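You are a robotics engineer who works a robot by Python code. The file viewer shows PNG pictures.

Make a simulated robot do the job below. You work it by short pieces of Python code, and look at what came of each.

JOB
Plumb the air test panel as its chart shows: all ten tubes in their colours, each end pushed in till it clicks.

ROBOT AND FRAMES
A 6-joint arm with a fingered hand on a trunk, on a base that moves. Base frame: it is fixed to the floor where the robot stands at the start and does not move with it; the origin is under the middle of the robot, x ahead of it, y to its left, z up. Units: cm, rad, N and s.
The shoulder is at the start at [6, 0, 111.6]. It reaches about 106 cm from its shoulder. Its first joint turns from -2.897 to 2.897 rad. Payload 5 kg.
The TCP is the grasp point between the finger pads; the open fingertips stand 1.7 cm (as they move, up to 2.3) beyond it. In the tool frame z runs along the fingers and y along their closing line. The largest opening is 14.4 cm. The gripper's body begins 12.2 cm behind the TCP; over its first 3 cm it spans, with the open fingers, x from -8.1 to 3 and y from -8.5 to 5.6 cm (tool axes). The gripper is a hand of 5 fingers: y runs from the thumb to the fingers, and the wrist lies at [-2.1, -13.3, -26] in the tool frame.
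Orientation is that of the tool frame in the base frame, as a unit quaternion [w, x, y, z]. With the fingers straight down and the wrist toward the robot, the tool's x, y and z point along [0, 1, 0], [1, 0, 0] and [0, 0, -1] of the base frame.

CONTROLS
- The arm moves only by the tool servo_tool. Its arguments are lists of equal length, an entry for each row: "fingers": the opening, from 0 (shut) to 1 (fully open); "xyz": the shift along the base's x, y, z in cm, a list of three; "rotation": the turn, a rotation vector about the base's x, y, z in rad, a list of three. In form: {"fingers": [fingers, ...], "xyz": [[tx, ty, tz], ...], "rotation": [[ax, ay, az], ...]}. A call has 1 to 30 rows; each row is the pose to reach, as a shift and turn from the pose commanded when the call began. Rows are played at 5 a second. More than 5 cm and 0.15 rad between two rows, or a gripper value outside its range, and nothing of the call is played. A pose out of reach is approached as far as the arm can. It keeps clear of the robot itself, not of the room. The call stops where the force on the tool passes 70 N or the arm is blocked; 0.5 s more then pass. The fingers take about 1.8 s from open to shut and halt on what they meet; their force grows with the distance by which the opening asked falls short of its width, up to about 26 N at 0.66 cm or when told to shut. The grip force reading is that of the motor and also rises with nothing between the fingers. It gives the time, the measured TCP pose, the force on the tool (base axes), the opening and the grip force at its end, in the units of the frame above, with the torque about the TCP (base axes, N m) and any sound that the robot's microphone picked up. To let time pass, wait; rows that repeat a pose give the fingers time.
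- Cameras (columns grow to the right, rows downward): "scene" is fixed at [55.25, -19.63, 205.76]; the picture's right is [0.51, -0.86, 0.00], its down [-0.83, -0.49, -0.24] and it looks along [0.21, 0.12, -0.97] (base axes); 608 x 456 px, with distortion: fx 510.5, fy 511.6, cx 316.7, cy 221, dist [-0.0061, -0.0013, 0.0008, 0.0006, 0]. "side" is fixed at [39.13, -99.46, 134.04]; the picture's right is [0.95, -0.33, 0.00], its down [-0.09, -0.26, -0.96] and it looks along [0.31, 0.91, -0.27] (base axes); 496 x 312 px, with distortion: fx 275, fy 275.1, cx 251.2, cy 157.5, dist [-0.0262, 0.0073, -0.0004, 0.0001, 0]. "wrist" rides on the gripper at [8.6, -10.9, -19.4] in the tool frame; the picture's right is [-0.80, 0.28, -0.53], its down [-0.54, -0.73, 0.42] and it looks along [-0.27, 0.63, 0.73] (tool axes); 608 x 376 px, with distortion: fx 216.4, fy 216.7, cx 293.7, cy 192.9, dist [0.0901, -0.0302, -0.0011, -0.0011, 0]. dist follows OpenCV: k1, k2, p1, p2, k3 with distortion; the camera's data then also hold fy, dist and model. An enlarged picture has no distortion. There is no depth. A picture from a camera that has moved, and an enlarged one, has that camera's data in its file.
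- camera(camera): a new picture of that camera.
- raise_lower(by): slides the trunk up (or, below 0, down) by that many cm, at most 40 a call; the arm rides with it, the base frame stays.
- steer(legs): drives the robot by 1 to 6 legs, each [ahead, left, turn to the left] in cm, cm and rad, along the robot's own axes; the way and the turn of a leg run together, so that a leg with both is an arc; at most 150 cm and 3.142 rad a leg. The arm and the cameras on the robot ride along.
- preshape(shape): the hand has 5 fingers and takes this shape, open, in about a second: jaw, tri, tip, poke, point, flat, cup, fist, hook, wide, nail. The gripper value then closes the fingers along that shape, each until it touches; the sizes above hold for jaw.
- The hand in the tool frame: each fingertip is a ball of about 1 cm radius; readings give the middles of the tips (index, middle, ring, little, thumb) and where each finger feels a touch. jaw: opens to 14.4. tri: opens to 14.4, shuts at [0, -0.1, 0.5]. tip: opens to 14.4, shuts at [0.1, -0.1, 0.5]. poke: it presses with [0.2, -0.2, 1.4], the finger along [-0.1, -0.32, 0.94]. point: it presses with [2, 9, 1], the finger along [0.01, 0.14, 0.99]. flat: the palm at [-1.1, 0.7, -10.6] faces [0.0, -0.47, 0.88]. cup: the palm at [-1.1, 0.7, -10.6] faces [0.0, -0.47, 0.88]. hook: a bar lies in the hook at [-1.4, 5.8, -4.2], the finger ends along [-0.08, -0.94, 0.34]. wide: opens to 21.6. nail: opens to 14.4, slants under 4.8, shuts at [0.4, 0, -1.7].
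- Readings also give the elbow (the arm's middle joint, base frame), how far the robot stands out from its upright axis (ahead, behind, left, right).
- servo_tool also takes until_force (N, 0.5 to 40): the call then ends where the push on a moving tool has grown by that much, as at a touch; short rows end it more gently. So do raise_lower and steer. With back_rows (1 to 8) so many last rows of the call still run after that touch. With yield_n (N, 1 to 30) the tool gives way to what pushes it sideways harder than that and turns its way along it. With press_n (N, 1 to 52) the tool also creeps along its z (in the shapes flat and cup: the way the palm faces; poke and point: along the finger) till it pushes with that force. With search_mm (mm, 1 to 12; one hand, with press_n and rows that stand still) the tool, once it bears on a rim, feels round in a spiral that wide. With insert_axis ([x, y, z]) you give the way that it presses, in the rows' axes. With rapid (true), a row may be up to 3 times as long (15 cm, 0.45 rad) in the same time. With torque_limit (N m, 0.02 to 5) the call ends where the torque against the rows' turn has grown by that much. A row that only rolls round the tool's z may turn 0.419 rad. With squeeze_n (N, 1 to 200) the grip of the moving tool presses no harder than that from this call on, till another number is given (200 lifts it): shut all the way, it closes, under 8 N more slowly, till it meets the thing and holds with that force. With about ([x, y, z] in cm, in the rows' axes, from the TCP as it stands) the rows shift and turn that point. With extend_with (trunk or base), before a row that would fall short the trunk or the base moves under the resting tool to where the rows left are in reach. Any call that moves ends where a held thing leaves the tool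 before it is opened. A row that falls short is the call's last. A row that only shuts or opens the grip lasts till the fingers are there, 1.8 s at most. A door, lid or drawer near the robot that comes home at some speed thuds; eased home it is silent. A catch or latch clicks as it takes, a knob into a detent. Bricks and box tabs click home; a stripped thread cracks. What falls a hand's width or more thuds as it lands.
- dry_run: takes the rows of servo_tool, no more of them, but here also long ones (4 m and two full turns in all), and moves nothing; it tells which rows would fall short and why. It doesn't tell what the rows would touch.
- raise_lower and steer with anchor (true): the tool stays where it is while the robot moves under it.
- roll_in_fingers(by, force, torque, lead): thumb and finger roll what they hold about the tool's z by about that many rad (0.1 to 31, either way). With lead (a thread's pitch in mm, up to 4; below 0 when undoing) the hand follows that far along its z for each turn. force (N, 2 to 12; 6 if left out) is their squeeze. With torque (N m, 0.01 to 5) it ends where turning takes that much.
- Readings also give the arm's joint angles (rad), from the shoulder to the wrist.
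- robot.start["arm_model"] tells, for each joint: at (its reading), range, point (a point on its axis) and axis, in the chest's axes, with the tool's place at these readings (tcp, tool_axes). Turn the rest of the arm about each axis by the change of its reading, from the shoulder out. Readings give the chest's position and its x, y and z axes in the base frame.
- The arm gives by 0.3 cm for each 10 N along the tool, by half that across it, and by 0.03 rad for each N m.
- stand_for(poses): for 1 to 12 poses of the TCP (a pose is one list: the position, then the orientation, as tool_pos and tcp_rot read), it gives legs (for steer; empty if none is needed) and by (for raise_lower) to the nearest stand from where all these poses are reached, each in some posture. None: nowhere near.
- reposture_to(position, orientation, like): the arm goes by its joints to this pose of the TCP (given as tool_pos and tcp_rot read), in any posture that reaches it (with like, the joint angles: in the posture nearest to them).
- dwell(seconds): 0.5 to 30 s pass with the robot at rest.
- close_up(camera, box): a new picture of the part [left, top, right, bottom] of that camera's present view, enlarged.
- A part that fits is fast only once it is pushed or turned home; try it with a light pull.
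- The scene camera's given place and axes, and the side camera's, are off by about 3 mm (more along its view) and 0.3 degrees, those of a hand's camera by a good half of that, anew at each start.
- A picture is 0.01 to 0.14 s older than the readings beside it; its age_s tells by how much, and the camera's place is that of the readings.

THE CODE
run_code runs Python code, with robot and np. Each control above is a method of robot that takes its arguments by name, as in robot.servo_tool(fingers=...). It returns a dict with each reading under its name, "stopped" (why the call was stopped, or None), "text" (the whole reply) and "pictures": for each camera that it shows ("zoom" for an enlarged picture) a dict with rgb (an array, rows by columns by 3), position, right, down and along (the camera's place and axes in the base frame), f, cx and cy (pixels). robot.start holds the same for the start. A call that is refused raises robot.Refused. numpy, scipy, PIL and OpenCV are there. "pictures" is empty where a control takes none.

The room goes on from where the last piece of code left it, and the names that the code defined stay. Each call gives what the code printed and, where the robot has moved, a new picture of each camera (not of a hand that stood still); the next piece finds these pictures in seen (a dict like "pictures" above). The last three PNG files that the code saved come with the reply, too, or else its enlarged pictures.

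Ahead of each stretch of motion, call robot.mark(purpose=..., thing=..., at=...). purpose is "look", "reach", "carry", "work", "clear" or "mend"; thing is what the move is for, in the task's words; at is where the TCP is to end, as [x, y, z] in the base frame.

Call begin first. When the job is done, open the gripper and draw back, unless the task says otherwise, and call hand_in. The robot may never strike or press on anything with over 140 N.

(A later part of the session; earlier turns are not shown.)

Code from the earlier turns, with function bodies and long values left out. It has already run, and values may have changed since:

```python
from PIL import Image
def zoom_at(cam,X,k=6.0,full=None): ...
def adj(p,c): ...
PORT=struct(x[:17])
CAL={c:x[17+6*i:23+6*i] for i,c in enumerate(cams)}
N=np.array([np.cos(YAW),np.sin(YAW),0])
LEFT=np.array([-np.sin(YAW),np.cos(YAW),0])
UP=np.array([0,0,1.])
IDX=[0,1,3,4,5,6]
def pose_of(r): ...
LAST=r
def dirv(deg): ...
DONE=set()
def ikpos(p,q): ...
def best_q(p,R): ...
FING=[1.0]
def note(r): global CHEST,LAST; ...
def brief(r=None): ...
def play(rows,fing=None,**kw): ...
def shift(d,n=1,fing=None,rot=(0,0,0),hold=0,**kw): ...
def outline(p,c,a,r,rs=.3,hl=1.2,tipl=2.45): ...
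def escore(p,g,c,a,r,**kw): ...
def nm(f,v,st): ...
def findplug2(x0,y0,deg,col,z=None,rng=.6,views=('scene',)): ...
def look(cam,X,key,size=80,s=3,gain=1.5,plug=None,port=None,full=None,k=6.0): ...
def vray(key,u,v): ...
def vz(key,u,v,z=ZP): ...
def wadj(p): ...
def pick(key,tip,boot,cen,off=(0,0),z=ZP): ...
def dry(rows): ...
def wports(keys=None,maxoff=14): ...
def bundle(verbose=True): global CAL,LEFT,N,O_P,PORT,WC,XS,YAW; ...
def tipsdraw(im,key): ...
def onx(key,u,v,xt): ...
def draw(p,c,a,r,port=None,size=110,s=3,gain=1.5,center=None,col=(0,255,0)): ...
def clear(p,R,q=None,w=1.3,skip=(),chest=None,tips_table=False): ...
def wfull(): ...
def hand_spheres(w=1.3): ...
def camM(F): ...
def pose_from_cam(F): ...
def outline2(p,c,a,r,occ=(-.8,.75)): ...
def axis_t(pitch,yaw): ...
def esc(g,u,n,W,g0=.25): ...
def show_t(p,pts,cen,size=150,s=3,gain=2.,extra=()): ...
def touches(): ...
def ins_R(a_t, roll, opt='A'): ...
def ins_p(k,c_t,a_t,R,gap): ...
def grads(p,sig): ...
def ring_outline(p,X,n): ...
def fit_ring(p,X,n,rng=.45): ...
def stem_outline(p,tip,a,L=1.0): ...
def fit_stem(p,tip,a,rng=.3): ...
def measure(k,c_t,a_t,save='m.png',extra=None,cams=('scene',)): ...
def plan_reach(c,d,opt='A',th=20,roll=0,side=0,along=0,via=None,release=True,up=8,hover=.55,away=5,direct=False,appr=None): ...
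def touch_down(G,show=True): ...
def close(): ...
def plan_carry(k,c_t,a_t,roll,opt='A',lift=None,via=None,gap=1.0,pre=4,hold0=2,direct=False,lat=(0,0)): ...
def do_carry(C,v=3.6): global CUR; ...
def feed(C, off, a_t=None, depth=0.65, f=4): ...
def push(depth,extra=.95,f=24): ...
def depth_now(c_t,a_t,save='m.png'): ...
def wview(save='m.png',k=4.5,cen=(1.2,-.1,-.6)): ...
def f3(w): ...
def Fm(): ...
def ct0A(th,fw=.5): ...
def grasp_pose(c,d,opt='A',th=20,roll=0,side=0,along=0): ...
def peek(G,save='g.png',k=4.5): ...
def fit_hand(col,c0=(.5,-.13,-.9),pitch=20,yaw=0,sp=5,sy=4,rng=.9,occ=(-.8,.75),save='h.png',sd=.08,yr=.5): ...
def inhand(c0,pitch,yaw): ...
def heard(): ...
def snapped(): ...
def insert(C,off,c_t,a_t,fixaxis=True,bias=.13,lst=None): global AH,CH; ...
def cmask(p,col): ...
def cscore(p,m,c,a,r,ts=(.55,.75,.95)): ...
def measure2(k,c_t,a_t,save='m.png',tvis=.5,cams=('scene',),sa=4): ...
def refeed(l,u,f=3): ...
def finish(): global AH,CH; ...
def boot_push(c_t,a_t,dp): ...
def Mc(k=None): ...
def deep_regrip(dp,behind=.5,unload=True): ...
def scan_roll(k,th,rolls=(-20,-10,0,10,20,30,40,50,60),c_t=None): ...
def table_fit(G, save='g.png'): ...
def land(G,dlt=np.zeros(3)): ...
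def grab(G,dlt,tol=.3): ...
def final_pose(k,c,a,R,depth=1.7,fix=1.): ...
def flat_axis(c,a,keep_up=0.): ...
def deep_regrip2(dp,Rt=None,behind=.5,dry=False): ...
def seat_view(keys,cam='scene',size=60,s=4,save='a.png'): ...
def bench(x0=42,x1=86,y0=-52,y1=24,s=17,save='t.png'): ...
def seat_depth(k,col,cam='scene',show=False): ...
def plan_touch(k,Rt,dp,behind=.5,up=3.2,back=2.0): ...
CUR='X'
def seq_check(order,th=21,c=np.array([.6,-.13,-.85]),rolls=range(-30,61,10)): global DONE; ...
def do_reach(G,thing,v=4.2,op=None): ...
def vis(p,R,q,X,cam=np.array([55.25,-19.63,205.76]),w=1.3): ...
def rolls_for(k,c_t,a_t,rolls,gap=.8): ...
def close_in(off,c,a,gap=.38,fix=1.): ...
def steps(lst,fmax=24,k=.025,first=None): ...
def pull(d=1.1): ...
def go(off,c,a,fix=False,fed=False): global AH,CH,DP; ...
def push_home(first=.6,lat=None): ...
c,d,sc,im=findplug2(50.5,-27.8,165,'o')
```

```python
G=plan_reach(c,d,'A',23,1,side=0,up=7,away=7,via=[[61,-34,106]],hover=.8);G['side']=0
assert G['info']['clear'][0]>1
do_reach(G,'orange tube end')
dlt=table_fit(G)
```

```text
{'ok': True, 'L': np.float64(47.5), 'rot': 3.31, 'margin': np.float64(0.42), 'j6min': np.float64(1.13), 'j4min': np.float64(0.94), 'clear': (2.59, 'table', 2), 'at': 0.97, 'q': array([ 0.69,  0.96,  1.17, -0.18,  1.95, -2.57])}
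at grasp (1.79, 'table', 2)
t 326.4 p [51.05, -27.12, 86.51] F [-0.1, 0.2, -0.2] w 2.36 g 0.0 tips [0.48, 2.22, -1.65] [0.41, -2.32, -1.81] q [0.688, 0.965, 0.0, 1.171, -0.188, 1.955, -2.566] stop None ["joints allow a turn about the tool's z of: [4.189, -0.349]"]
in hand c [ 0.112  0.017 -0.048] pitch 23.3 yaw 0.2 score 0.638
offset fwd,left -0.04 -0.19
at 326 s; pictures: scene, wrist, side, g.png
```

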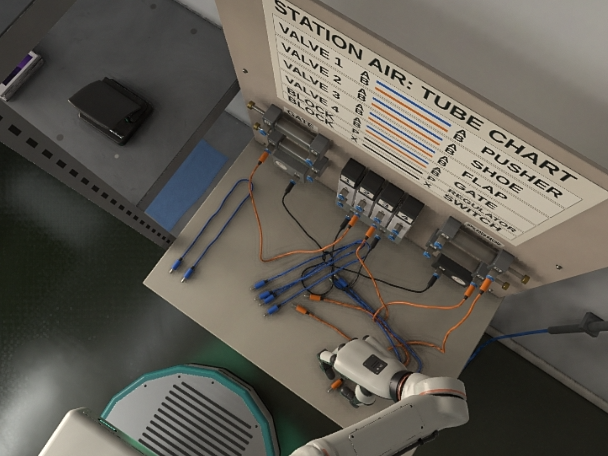

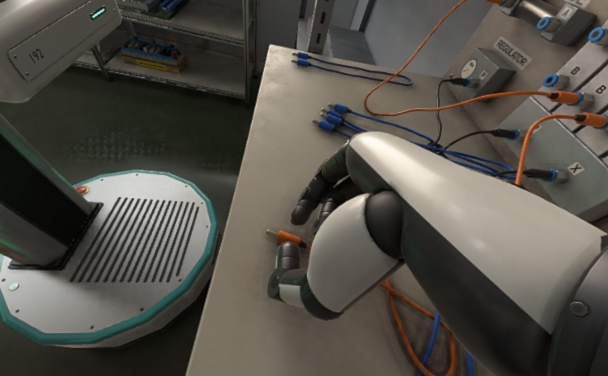

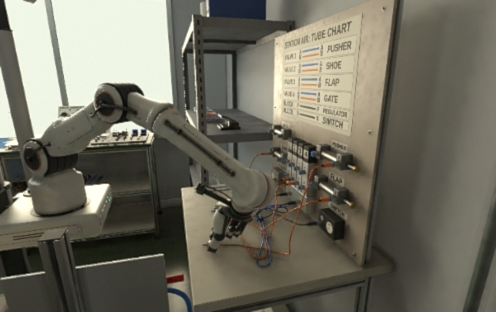

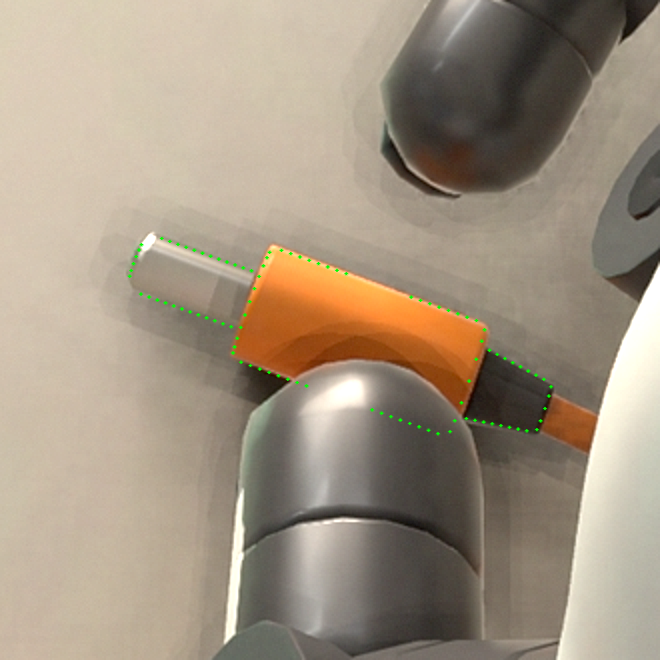

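```python
def land(G,dlt=np.zeros(3)):
    p,R=pose_of(LAST);h=max(p[2]-G['pg'][2],.3);rv=dirv(G['d'])*np.radians(G.get('droll',0))
    rows=[dlt*.7-UP*h*.25,dlt-UP*h*.6]+[dlt-UP*(h*.6+(h*.4+.45)*t) for t in(.33,.67,1)]
    note(robot.servo_tool(fingers=[FING[0]]*5,xyz=[r_.tolist() for r_ in rows],rotation=[(rv*.6).tolist()]+[rv.tolist()]*4,until_force=2.5));brief();print('plan z',G['pg'][2].round(2))
G['droll']=3.5
r_=grab(G,dlt*.7+dirv(G['d'])*-.05)
```

```text
t 328.0 p [51.16, -27.12, 85.5] F [0.0, 0.6, 2.0] w 2.26 g 0.0 tips [0.38, 2.16, -1.51] [0.41, -2.32, -1.81] q [0.668, 0.953, 0.0, 1.197, -0.185, 1.883, -2.506] stop stopped in row 5: the force on the tool changed by as much as was asked; the commanded pose now lies on the row's line, as far along as the tool got ['touch: [[-0.45, 2.6, -0.8], -, -, -, -]', "joints allow a turn about the tool's z of: [4.363, -0.349]", "stopped in row 5: the force on the tool changed by as much as was asked; the commanded pose now lies on the row's line, as far along as the tool got"]
plan z 85.63
t 329.9 p [51.13, -27.16, 85.44] F [-0.8, -0.6, 3.1] w 0.52 g 5.3 tips [0.48, 1.15, -1.62] [0.36, -1.52, -1.85] q [0.668, 0.955, 0.0, 1.197, -0.185, 1.881, -2.505] stop None ['mean force: [-0.08, -0.31, 1.34]', 'touch: [[0.45, 0.46, -1.29], -, -, -, [0.27, -0.72, -1.19]]', "joints allow a turn about the tool's z of: [4.363, -0.349]"]
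in hand c [ 0.272 -0.077 -0.981] pitch 22.9 yaw -2.0 score 0.58
at 330 s; pictures: scene, wrist, side, h.png
```

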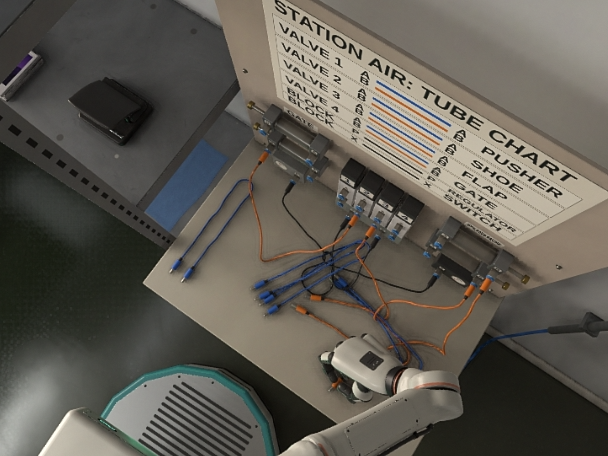

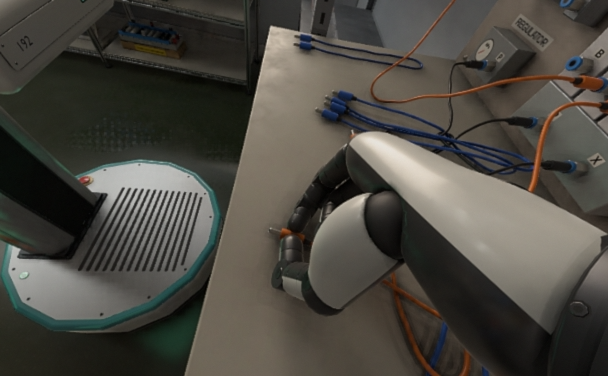

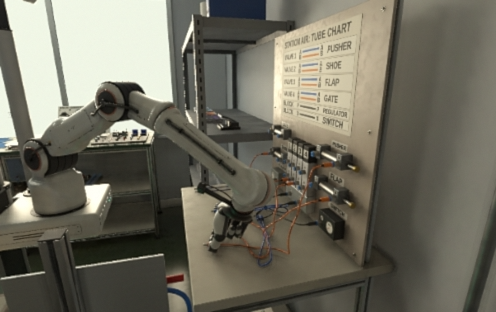

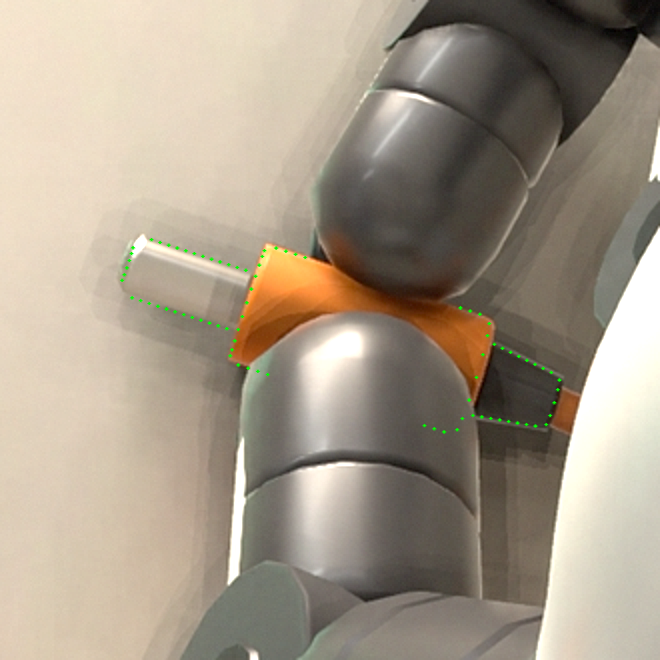

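```python
c_t=np.array([.38,-.12,-1.08]);a_t=axis_t(22,-1)
rolls_for('1B',c_t,a_t,[-17,-15,-13,-11])
C=plan_carry('1B',c_t,a_t,-14,lift=[0.5,-3,6],via=[[54,-42,101],[63,-24,107]],gap=.9,pre=6,lat=(0,1.5))
for p,R,q in C['path'][::10]: print(p.round(1),(R@a_t).round(2),q[IDX].round(2),clear(p,R,q,1.3))
```

```text
-17 (-0.34, 'cyl1112b', 31) (0.24, 'cyl1112b', 31) vis (1.0, 5) (2.0, 5) [-0.18  0.87  1.19 -1.52  1.46  1.96]
-15 (0.04, 'cyl1112b', 31) (0.45, '2B', 6) vis (0.9, 5) (2.0, 5) [-0.17  0.85  1.19 -1.48  1.44  1.96]
-13 (0.12, '2A', 7) (0.3, '2B', 6) vis (1.0, 5) (2.0, 5) [-0.16  0.84  1.2  -1.44  1.41  1.95]
-11 (0.14, '2A', 7) (0.15, '2B', 6) vis (1.1, 5) (2.1, 5) [-0.15  0.83  1.2  -1.4   1.38  1.95]
{'ok': True, 'L': np.float64(67.2), 'rot': 3.5, 'margin': np.float64(0.48), 'j6min': np.float64(1.38), 'j4min': np.float64(0.89), 'clear': (0.39, '2B', 6), 'at': 0.99, 'q': array([-0.17,  0.77,  1.32, -1.47,  1.4 ,  2.02])}
seated (0.12, '2A', 7)
[ 51.1 -27.2  85.4] [-0.96  0.3   0.02] [ 0.67  0.96  1.2  -0.19  1.88 -2.5 ] (1.62, 'table', 14)
[ 51.6 -29.8  90.4] [-0.92  0.39  0.04] [ 0.67  0.9   1.15 -0.26  1.92 -2.37] (5.95, 'table', 10)
[ 52.2 -32.9  93.7] [-0.84  0.55  0.03] [ 0.67  0.87  1.08 -0.33  1.89 -2.12] (8.21, 'table', 10)
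[ 52.9 -36.4  96.5] [-0.68  0.73 -0.03] [ 0.68  0.86  1.   -0.41  1.85 -1.81] (9.0, 'table', 0)
[ 53.7 -39.9  99.5] [-0.43  0.89 -0.16] [ 0.68  0.86  0.91 -0.51  1.81 -1.45] (9.0, 'table', 0)
[ 56.  -38.  102.3] [-0.17  0.93 -0.31] [ 0.6   0.8   0.92 -0.63  1.76 -1.04] (9.0, 'table', 0)
[ 58.1 -33.8 103.7] [ 0.07  0.88 -0.47] [ 0.5   0.73  1.01 -0.75  1.71 -0.61] (9.0, 'table', 0)
[ 60.  -29.9 105. ] [ 0.3   0.74 -0.6 ] [ 0.39  0.65  1.12 -0.86  1.66 -0.19] (9.0, 'table', 0)
[ 62.  -26.  106.2] [ 0.5   0.55 -0.67] [ 0.28  0.56  1.23 -0.97  1.61  0.23] (9.0, 'table', 0)
[ 64.4 -22.2 106. ] [ 0.68  0.36 -0.64] [ 0.17  0.52  1.33 -1.08  1.56  0.63] (9.0, 'table', 0)
[ 67.  -18.5 104.2] [ 0.81  0.19 -0.55] [ 0.06  0.52  1.41 -1.19  1.51  1.03] (9.0, 'table', 0)
[ 69.6 -14.8 102.4] [ 0.91  0.07 -0.4 ] [-0.04  0.53  1.48 -1.29  1.47  1.4 ] (7.58, 'GA', 31)
[ 72.3 -11.2 100.6] [ 0.97  0.01 -0.24] [-0.12  0.57  1.52 -1.38  1.43  1.71] (6.98, '2B', 5)
[75.5 -8.6 98.9] [ 1.   -0.03 -0.09] [-0.18  0.64  1.49 -1.45  1.4   1.95] (4.18, '2B', 6)
at 330 s; pictures: none, as the robot has not moved
```

```python
do_carry(C)
c_t,a_t=inhand(c_t+[.03,0,.03],20,1)
off,c2,a2=measure2('1B',c_t,a_t,tvis=.3)
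```

```text
t 338.2 p [80.41, -8.48, 97.45] F [0.0, -0.7, 0.1] w 0.15 g 11.5 tips [0.5, 1.04, -1.52] [0.4, -1.39, -1.83] q [-0.166, 0.763, 0.0, 1.335, -1.461, 1.381, 2.021] stop None ['touch: [[0.25, 0.35, -1.0], -, -, -, [0.22, -0.67, -1.0]]', "joints allow a turn about the tool's z of: [1.047, -1.571]"]
in hand c [ 0.438 -0.133 -0.991] pitch 22.0 yaw 3.0 score 0.595
tip-port wrist only [-0.78 -0.18 -0.09] joint [-0.79  0.01  0.11] axis deg (left,up) [1.07 5.76] was [-3.62  0.64] c [ 0.43 -0.12 -0.97] score 1.34
at 338 s; pictures: scene, wrist, side, m.png
```

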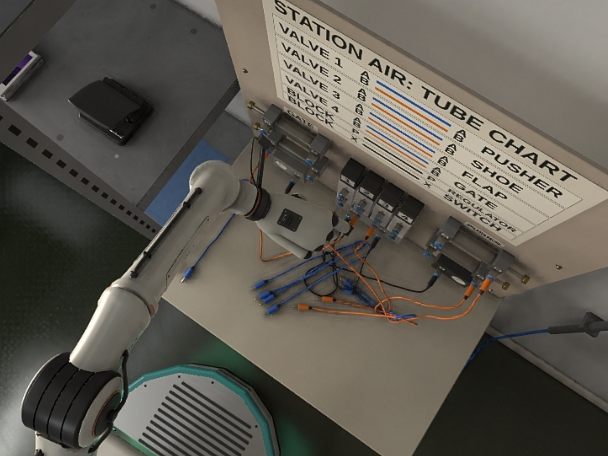

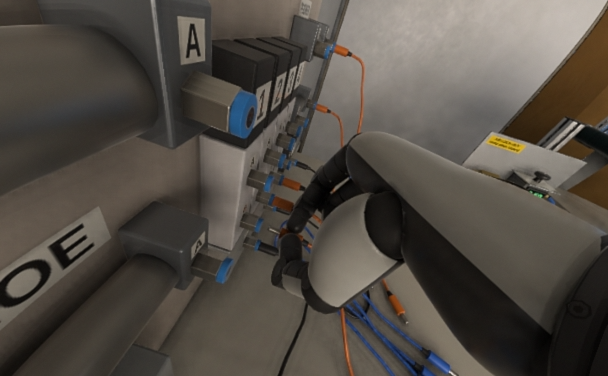

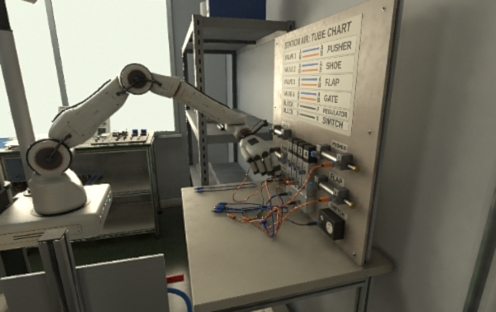

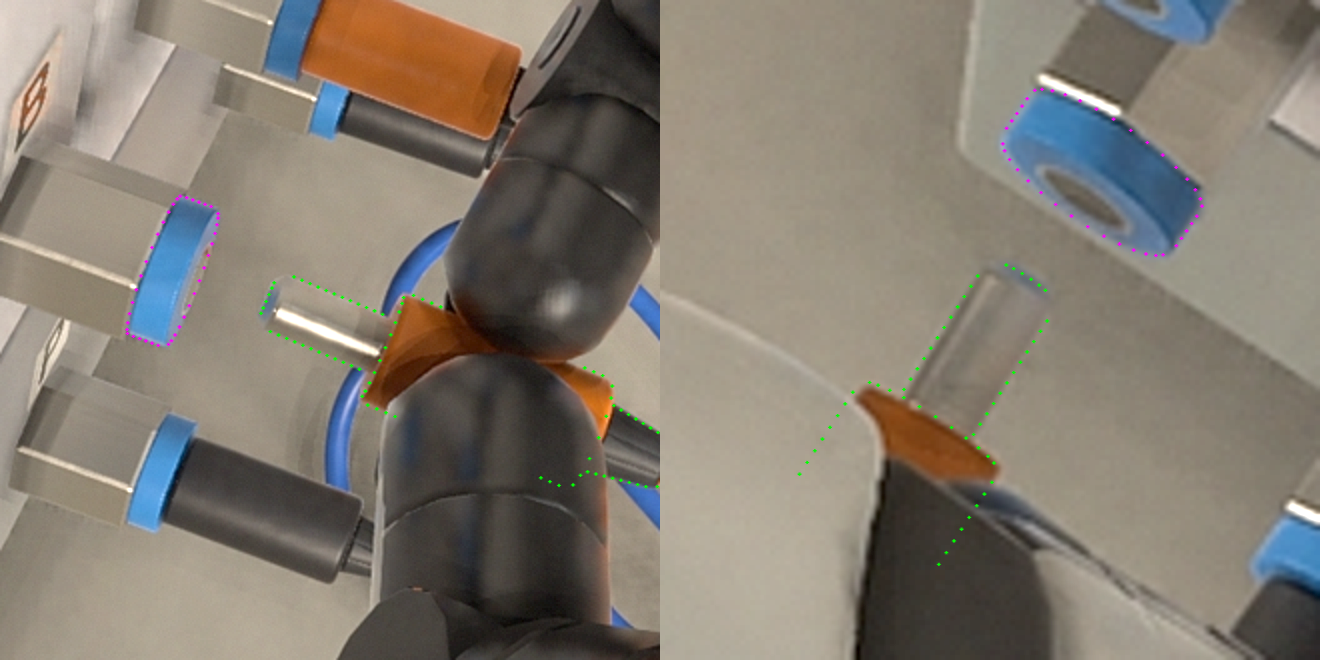

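```python
C['c_t']=c2;feed(C,off,None,depth=.55,f=3.5)
dp,CH,AH,o2=depth_now(c2,a2);print(dp)
ps=adj(zoom_at('scene',PORT[CUR]-N*.5),CAL['scene']);Image.fromarray(show_t(ps,[],PORT[CUR]-N*.5,size=50,s=6,gain=1.8)).save('a.png')
```

```text
t 340.4 p [81.54, -8.47, 97.4] F [-2.9, -0.6, -0.6] w 0.18 g 15.3 tips [0.61, 1.03, -1.63] [0.56, -1.29, -1.76] q [-0.166, 0.799, 0.0, 1.279, -1.468, 1.396, 2.0] stop stopped in row 6: the force on the tool changed by as much as was asked; the commanded pose now lies on the row's line, as far along as the tool got ['touch: [[0.43, 0.41, -0.96], -, -, -, [0.22, -0.55, -1.05]]', "joints allow a turn about the tool's z of: [0.873, -1.571]", "stopped in row 6: the force on the tool changed by as much as was asked; the commanded pose now lies on the row's line, as far along as the tool got"]
in hand c [ 0.455 -0.118 -0.977] pitch 16.2 yaw -1.7 score 0.597
tip-port (N,left,up): by pose [0.24 0.13 0.05] wrist [0.34 0.08 0.1 ] view [ 0.06 -0.67 -0.74] ring 0.66
both [0.34 0.08 0.1 ] axis [2.38 5.35]
0.3367382257724312
at 340 s; pictures: scene, wrist, side, m.png, a.png
```

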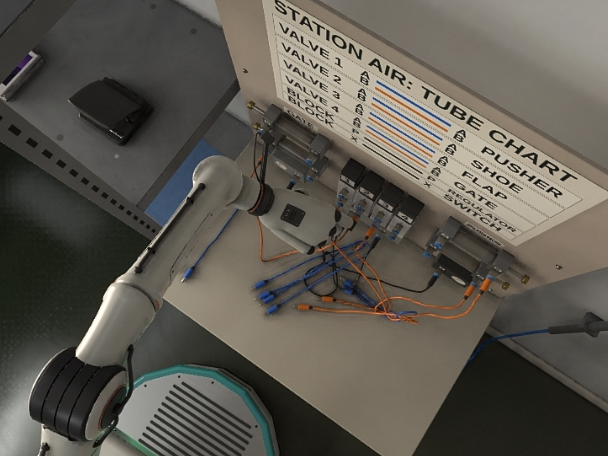

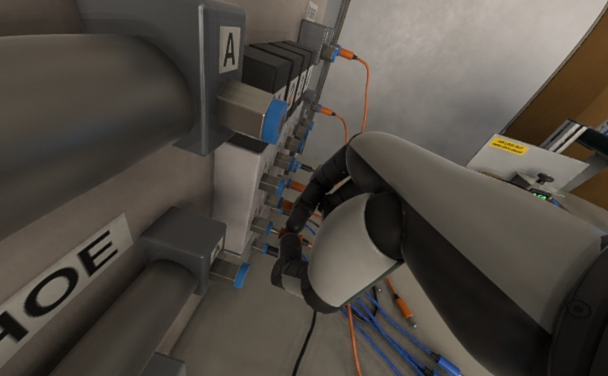

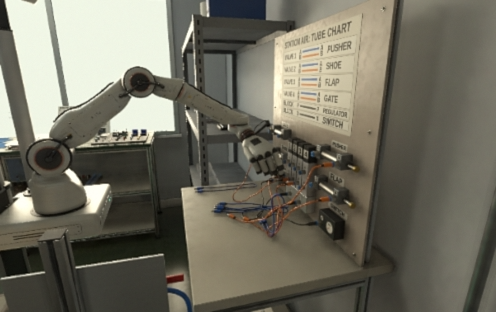

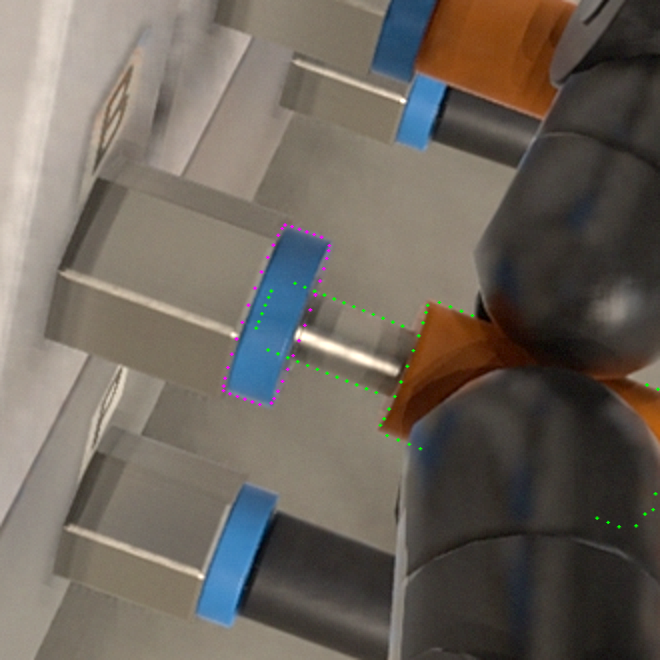

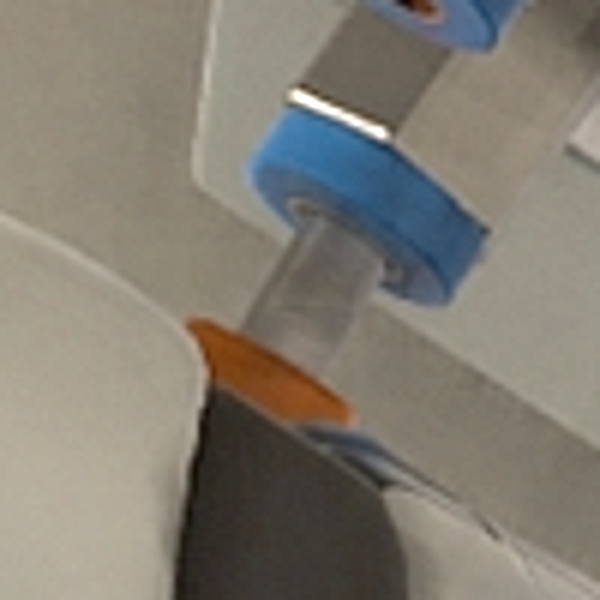

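```python
c_in=CH.copy()
ok=steps([.35,.35],first=UP*.19+LEFT*.07)
dp,CH,AH,o2=depth_now(CH-AH*.05,axis_t(20,0));print(dp,(c_in-CH)@AH)
p,R=pose_of(LAST);print(clear(p,R,np.array(LAST['joint angles']),1.3,skip=('1B',)))
```

```text
step 0.35 lat [0.07 0.19] F [-4.11 -1.09 -0.56] M [2.1 4.6] g 26.2 w 0.11 []
 step 0.35 lat [-0.05  0.02] F [-8.77 -1.02  0.27] M [4.6 1.2] g 25.6 w 0.16 []
in hand c [ 0.327 -0.118 -1.014] pitch 19.8 yaw -0.8 score 0.597
tip-port (N,left,up): by pose [0.67 0.18 0.07] wrist [0.7  0.11 0.13] view [ 0.04 -0.67 -0.75] ring 0.72
both [0.7  0.11 0.13] axis [0.57 1.98]
0.699141390235653 0.1330155004916022
(0.48, '2B', 6)
at 342 s; pictures: scene, wrist, side, m.png
```

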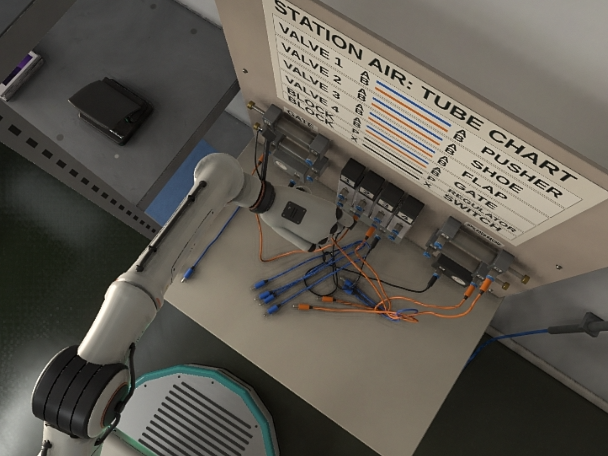

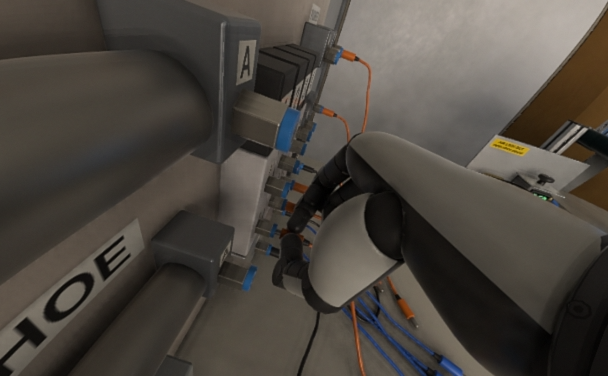

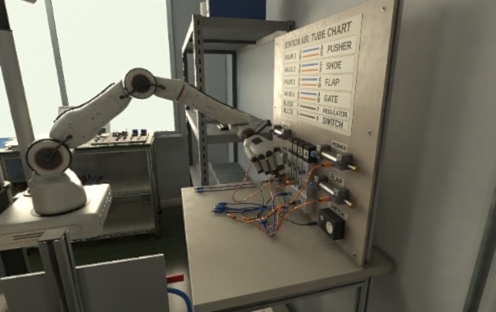

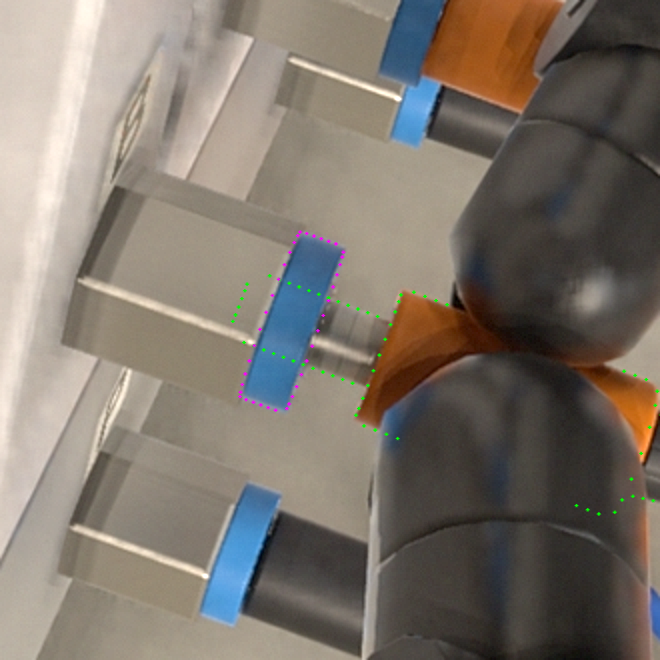

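```python
ok=steps([.3,.25,.2])
if ok: pull(max(-Fm()@N,4)*.047+.2);wview()
else:
    dp,CH,AH,o2=depth_now(CH-AH*.15,AH);print(dp)
    p,R=pose_of(LAST);print(clear(p,R,np.array(LAST['joint angles']),1.3,skip=('1B',)),LAST['touch'])
```

```text
step 0.3 lat [-0.01  0.06] F [-10.23   0.16  -0.13] M [ 6.9 -4.5] g 25.8 w 0.18 []
 step 0.25 lat [0.06 0.1 ] F [-8.79 -1.02 -2.03] M [-1.4  2.7] g 26.1 w 0.18 ['heard: snap']
  home F [-14.45  -1.32   0.  ]
pull F [ 3.86 -0.48 -1.21] w 0.11 []
at 345 s; pictures: scene, wrist, side, m.png
```

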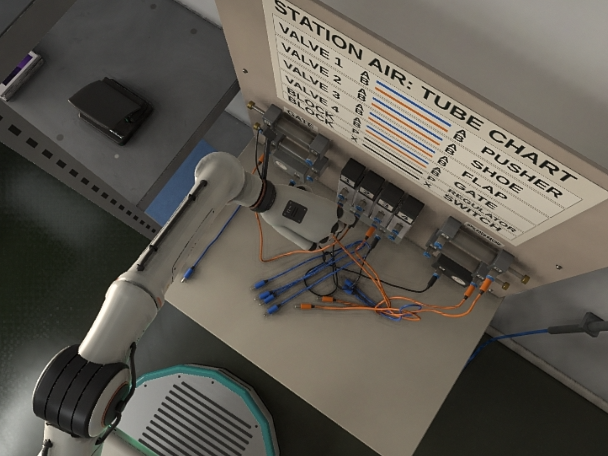

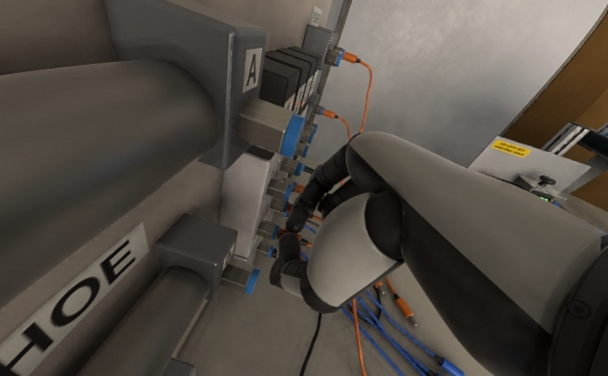

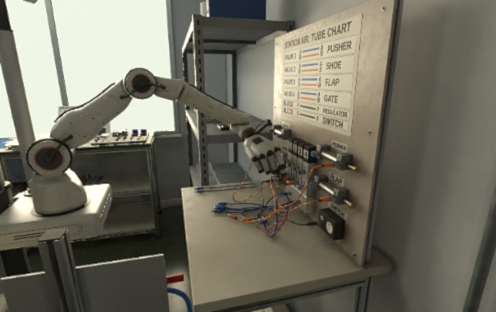

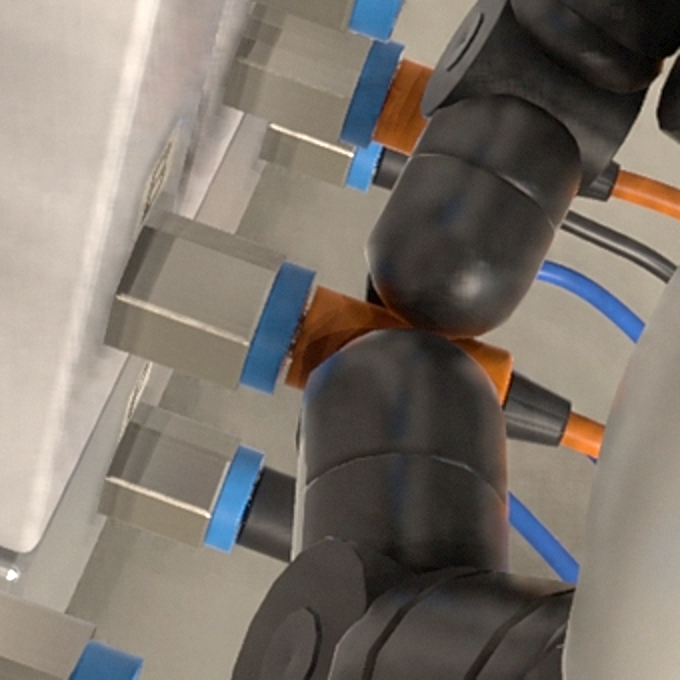

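```python
ps=robot.close_up(camera='side',box=[205,150,335,250])['pictures']['zoom'];Image.fromarray(np.clip(ps['rgb']*1.4,0,255).astype(np.uint8)).resize((ps['rgb'].shape[1]*3,ps['rgb'].shape[0]*3),Image.LANCZOS).save('s.png')
bench(50,86,-46,4,26)
```

```text
at 345 s; pictures: s.png, t.png
```

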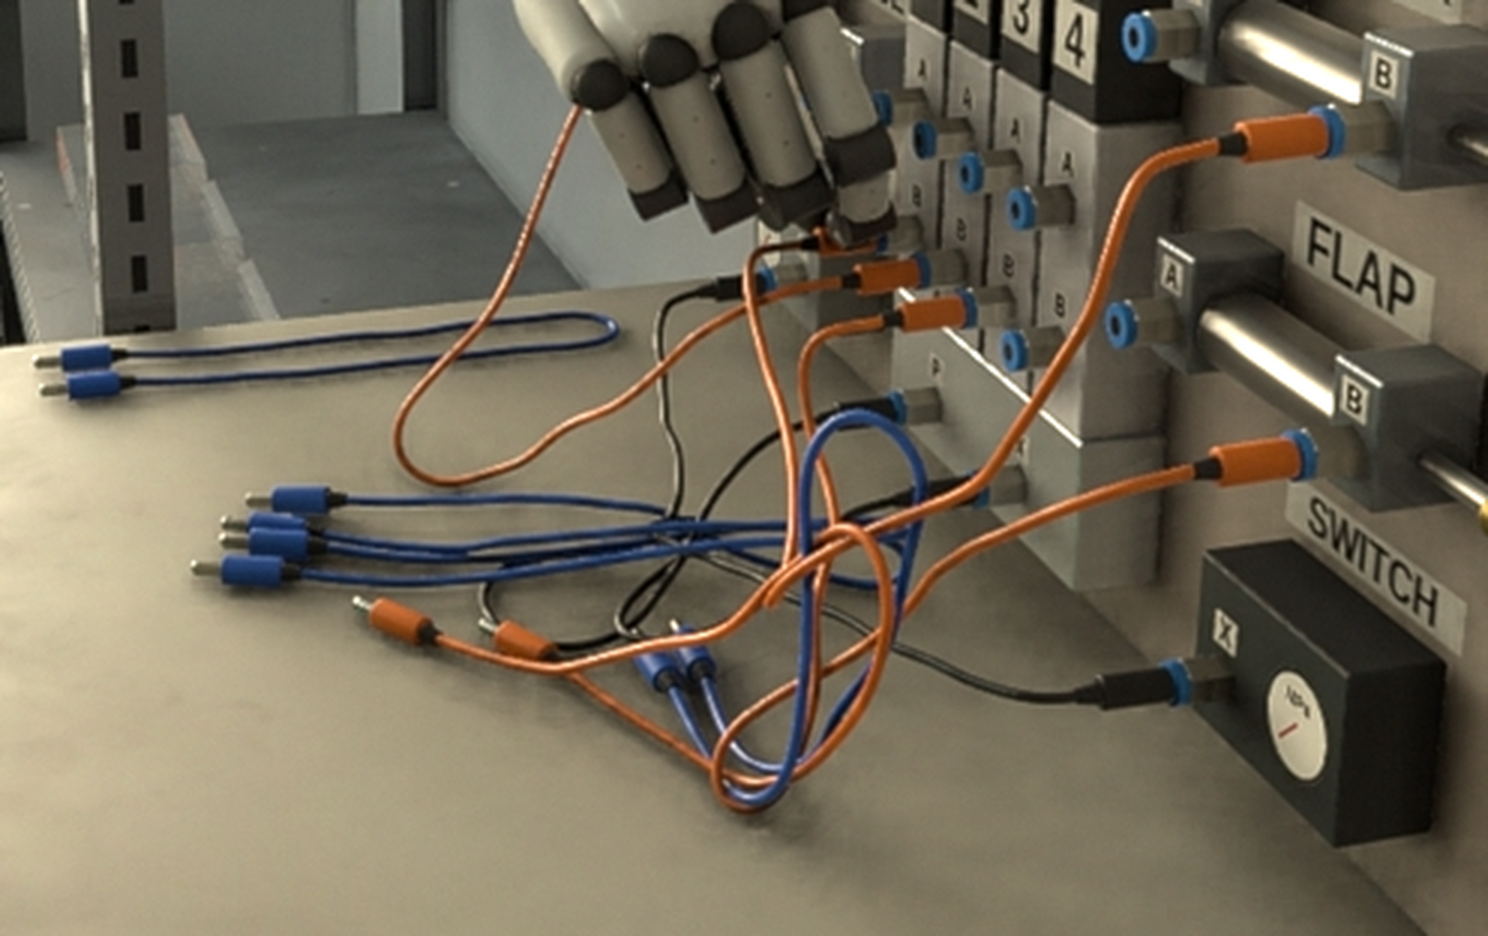

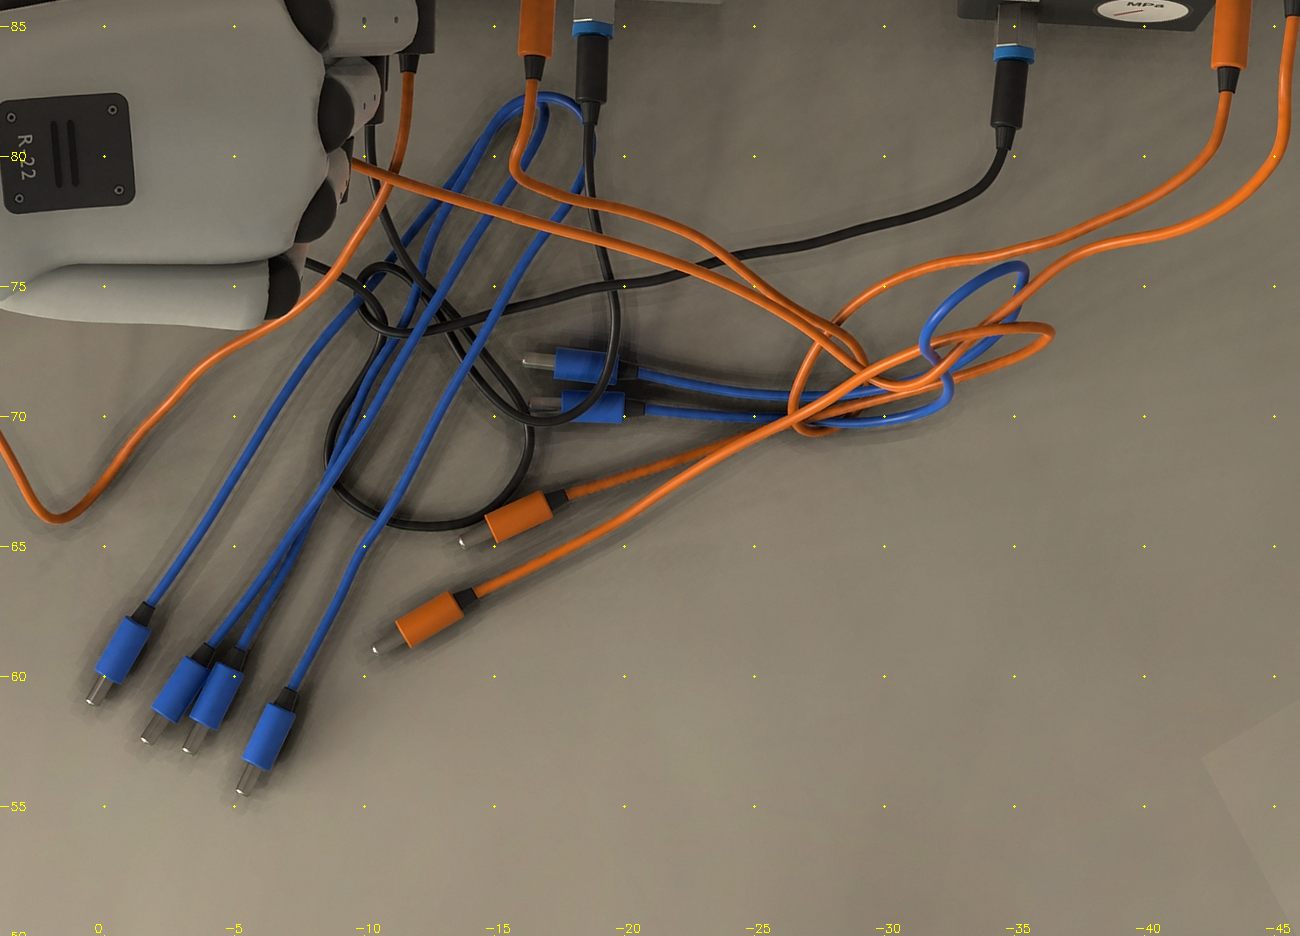

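```python
pS=adj(zoom_at('side',[72,-30,92],5),CAL['side']);pC=adj(zoom_at('scene',[72,-30,92],5),CAL['scene'])
def big(p,s,gain=1.5,name=None,step=50):
    im=Image.fromarray(np.clip(p['rgb']*gain,0,255).astype(np.uint8)).resize((int(p['rgb'].shape[1]*s),int(p['rgb'].shape[0]*s)),Image.LANCZOS)
    if name: im.save(name)
    return im
big(pS,3,name='s.png');big(pC,2.4,name='c.png')
print(pS['rgb'].shape,pC['rgb'].shape)
```

```text
(312, 496, 3) (454, 608, 3)
at 345 s; pictures: s.png, c.png
```

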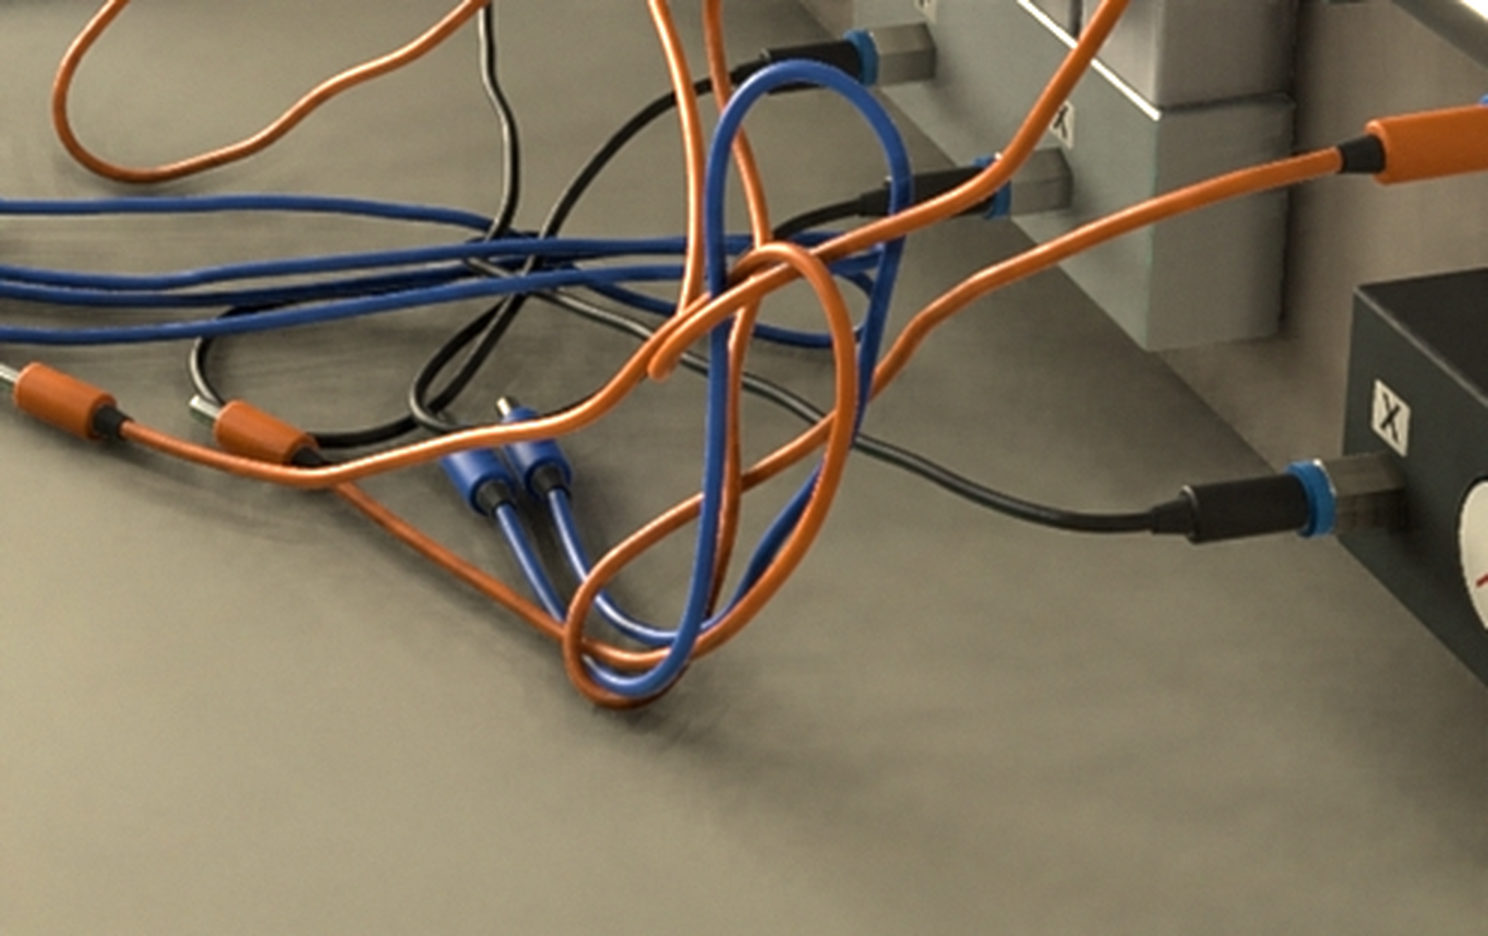

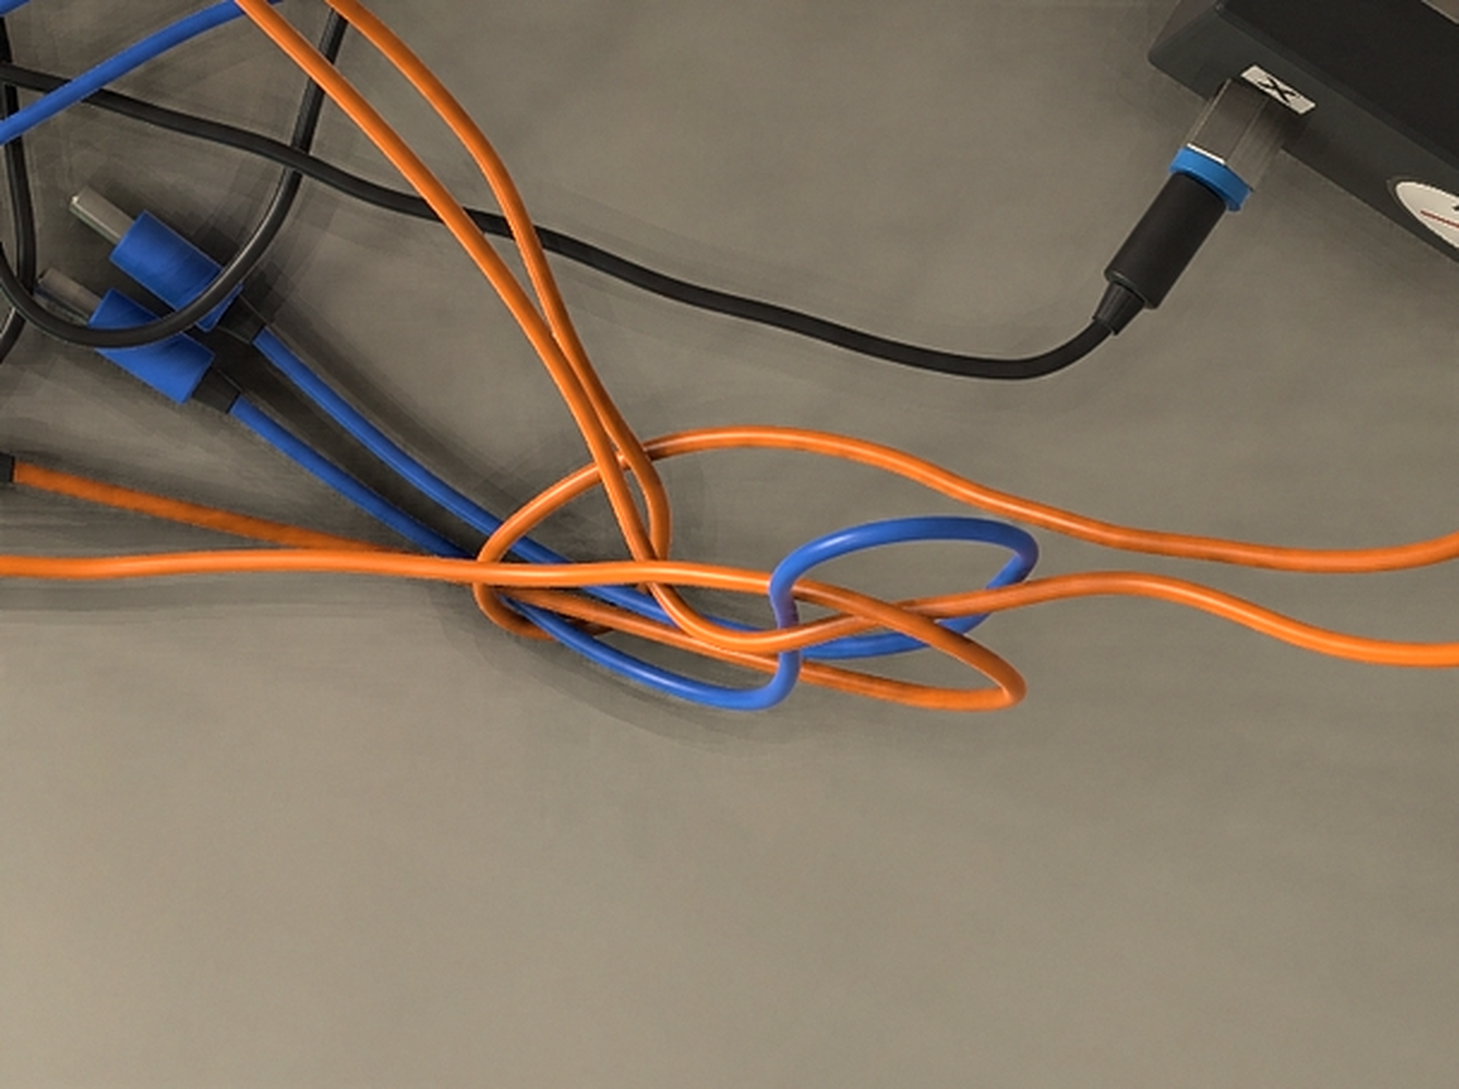

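```python
c,d,sc,im=findplug2(62.1,-12.5,118,'o');print(c,d,sc)
ps=adj(zoom_at('side',c),CAL['side']);im2=draw(ps,c,dirv(d),.6,size=80,s=3);Image.fromarray(np.hstack([im,im2])).save('a.png')
G=plan_reach(c,d,'A',21,3,side=0,up=8,away=7,via=[[67,-9,102]],hover=.9);G['side']=0
for p,R,q in G['path'][::12]: print(p.round(1),(R@axis_t(20,0)).round(2),q[IDX].round(2),clear(p,R,q,2.3,skip=('1B',)))
DONE.add('1B');rolls_for('4B',np.array([.5,-.14,-.95]),axis_t(20,1),[5,10,15,20,30,35,40,45]);DONE.discard('1B')
```

```text
[ 62.166 -12.51   86.52 ] 119.89044281138086 0.41722391652218843
{'ok': True, 'L': np.float64(32.6), 'rot': 2.62, 'margin': np.float64(0.95), 'j6min': np.float64(1.14), 'j4min': np.float64(1.24), 'clear': (0.59, '2B', 6), 'at': 0.0, 'q': array([ 0.51,  0.71,  1.61,  0.56,  1.14, -1.77])}
at grasp (1.99, 'table', 2)
[82.4 -8.5 97.7] [ 1.   -0.06  0.03] [-0.16  0.82  1.24 -1.46  1.41  1.97] (0.59, '2B', 6)
[78.9 -7.9 99.6] [ 1.   -0.03 -0.03] [-0.17  0.7   1.36 -1.42  1.4   1.91] (2.76, '2B', 6)
[ 76.4  -7.8 100.2] [ 0.98  0.07 -0.19] [-0.13  0.64  1.37 -1.28  1.39  1.63] (3.66, '2B', 6)
[ 74.1  -7.8 100.7] [ 0.91  0.22 -0.34] [-0.08  0.6   1.37 -1.1   1.37  1.31] (4.36, '2B', 6)
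[ 71.6  -8.1 101.1] [ 0.78  0.46 -0.43] [ 0.01  0.56  1.35 -0.88  1.35  0.89] (5.08, '2B', 6)
[ 69.1  -8.6 101.5] [ 0.57  0.71 -0.41] [ 0.1   0.54  1.35 -0.64  1.32  0.44] (5.82, '2B', 7)
[ 67.   -9.4 100.8] [ 0.34  0.89 -0.3 ] [ 0.19  0.54  1.37 -0.41  1.29  0.  ] (5.44, '2B', 7)
[ 65.4 -10.2  99.1] [ 0.09  0.98 -0.15] [ 0.28  0.56  1.4  -0.18  1.27 -0.43] (5.52, '2B', 7)
[ 64.2 -11.2  97. ] [-0.15  0.99 -0.02] [ 0.36  0.58  1.45  0.05  1.24 -0.87] (6.52, '2B', 7)
[ 63.2 -12.   94.8] [-0.33  0.94  0.03] [ 0.43  0.59  1.52  0.25  1.22 -1.25] (6.91, '3B', 22)
[ 62.5 -12.5  92.6] [-0.44  0.9   0.03] [ 0.48  0.61  1.58  0.4   1.21 -1.53] (7.43, '3B', 22)
[ 62.4 -12.6  89.8] [-0.5   0.87  0.02] [ 0.51  0.65  1.61  0.51  1.19 -1.74] (6.2, 'table', 2)
5 (0.42, '3B', 1) (0.19, '3B', 1) vis (1.2, 21) (2.2, 21) [ 0.15  0.75  1.23 -0.98  1.05  1.68]
10 (0.53, 'FA', 7) (0.54, '3B', 1) vis (1.6, 21) (2.5, 21) [ 0.18  0.75  1.21 -0.85  1.04  1.6 ]
15 (0.56, 'FA', 7) (0.88, '3B', 1) vis (1.1, 23) (2.0, 23) [ 0.21  0.75  1.19 -0.72  1.04  1.51]
20 (0.49, '3A', 2) (0.79, '3A', 2) vis (0.6, 23) (1.3, 28) [ 0.25  0.76  1.16 -0.6   1.05  1.41]
30 (0.5, '3A', 2) (0.71, '3A', 2) vis (-0.1, 28) (-0.4, 28) [ 0.31  0.79  1.1  -0.38  1.1   1.24]
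35 (0.66, '3A', 2) (0.83, '3A', 2) vis (0.5, 2) (1.5, 28) [ 0.34  0.81  1.06 -0.28  1.14  1.15]
40 (0.77, '4A', 2) (1.04, '3A', 2) vis (0.4, 2) (1.4, 2) [ 0.38  0.84  1.03 -0.19  1.19  1.07]
45 (0.44, '4A', 2) (1.09, '4A', 2) vis (0.6, 2) (1.6, 2) [ 0.41  0.87  0.98 -0.12  1.25  1.  ]
at 345 s; pictures: a.png
```

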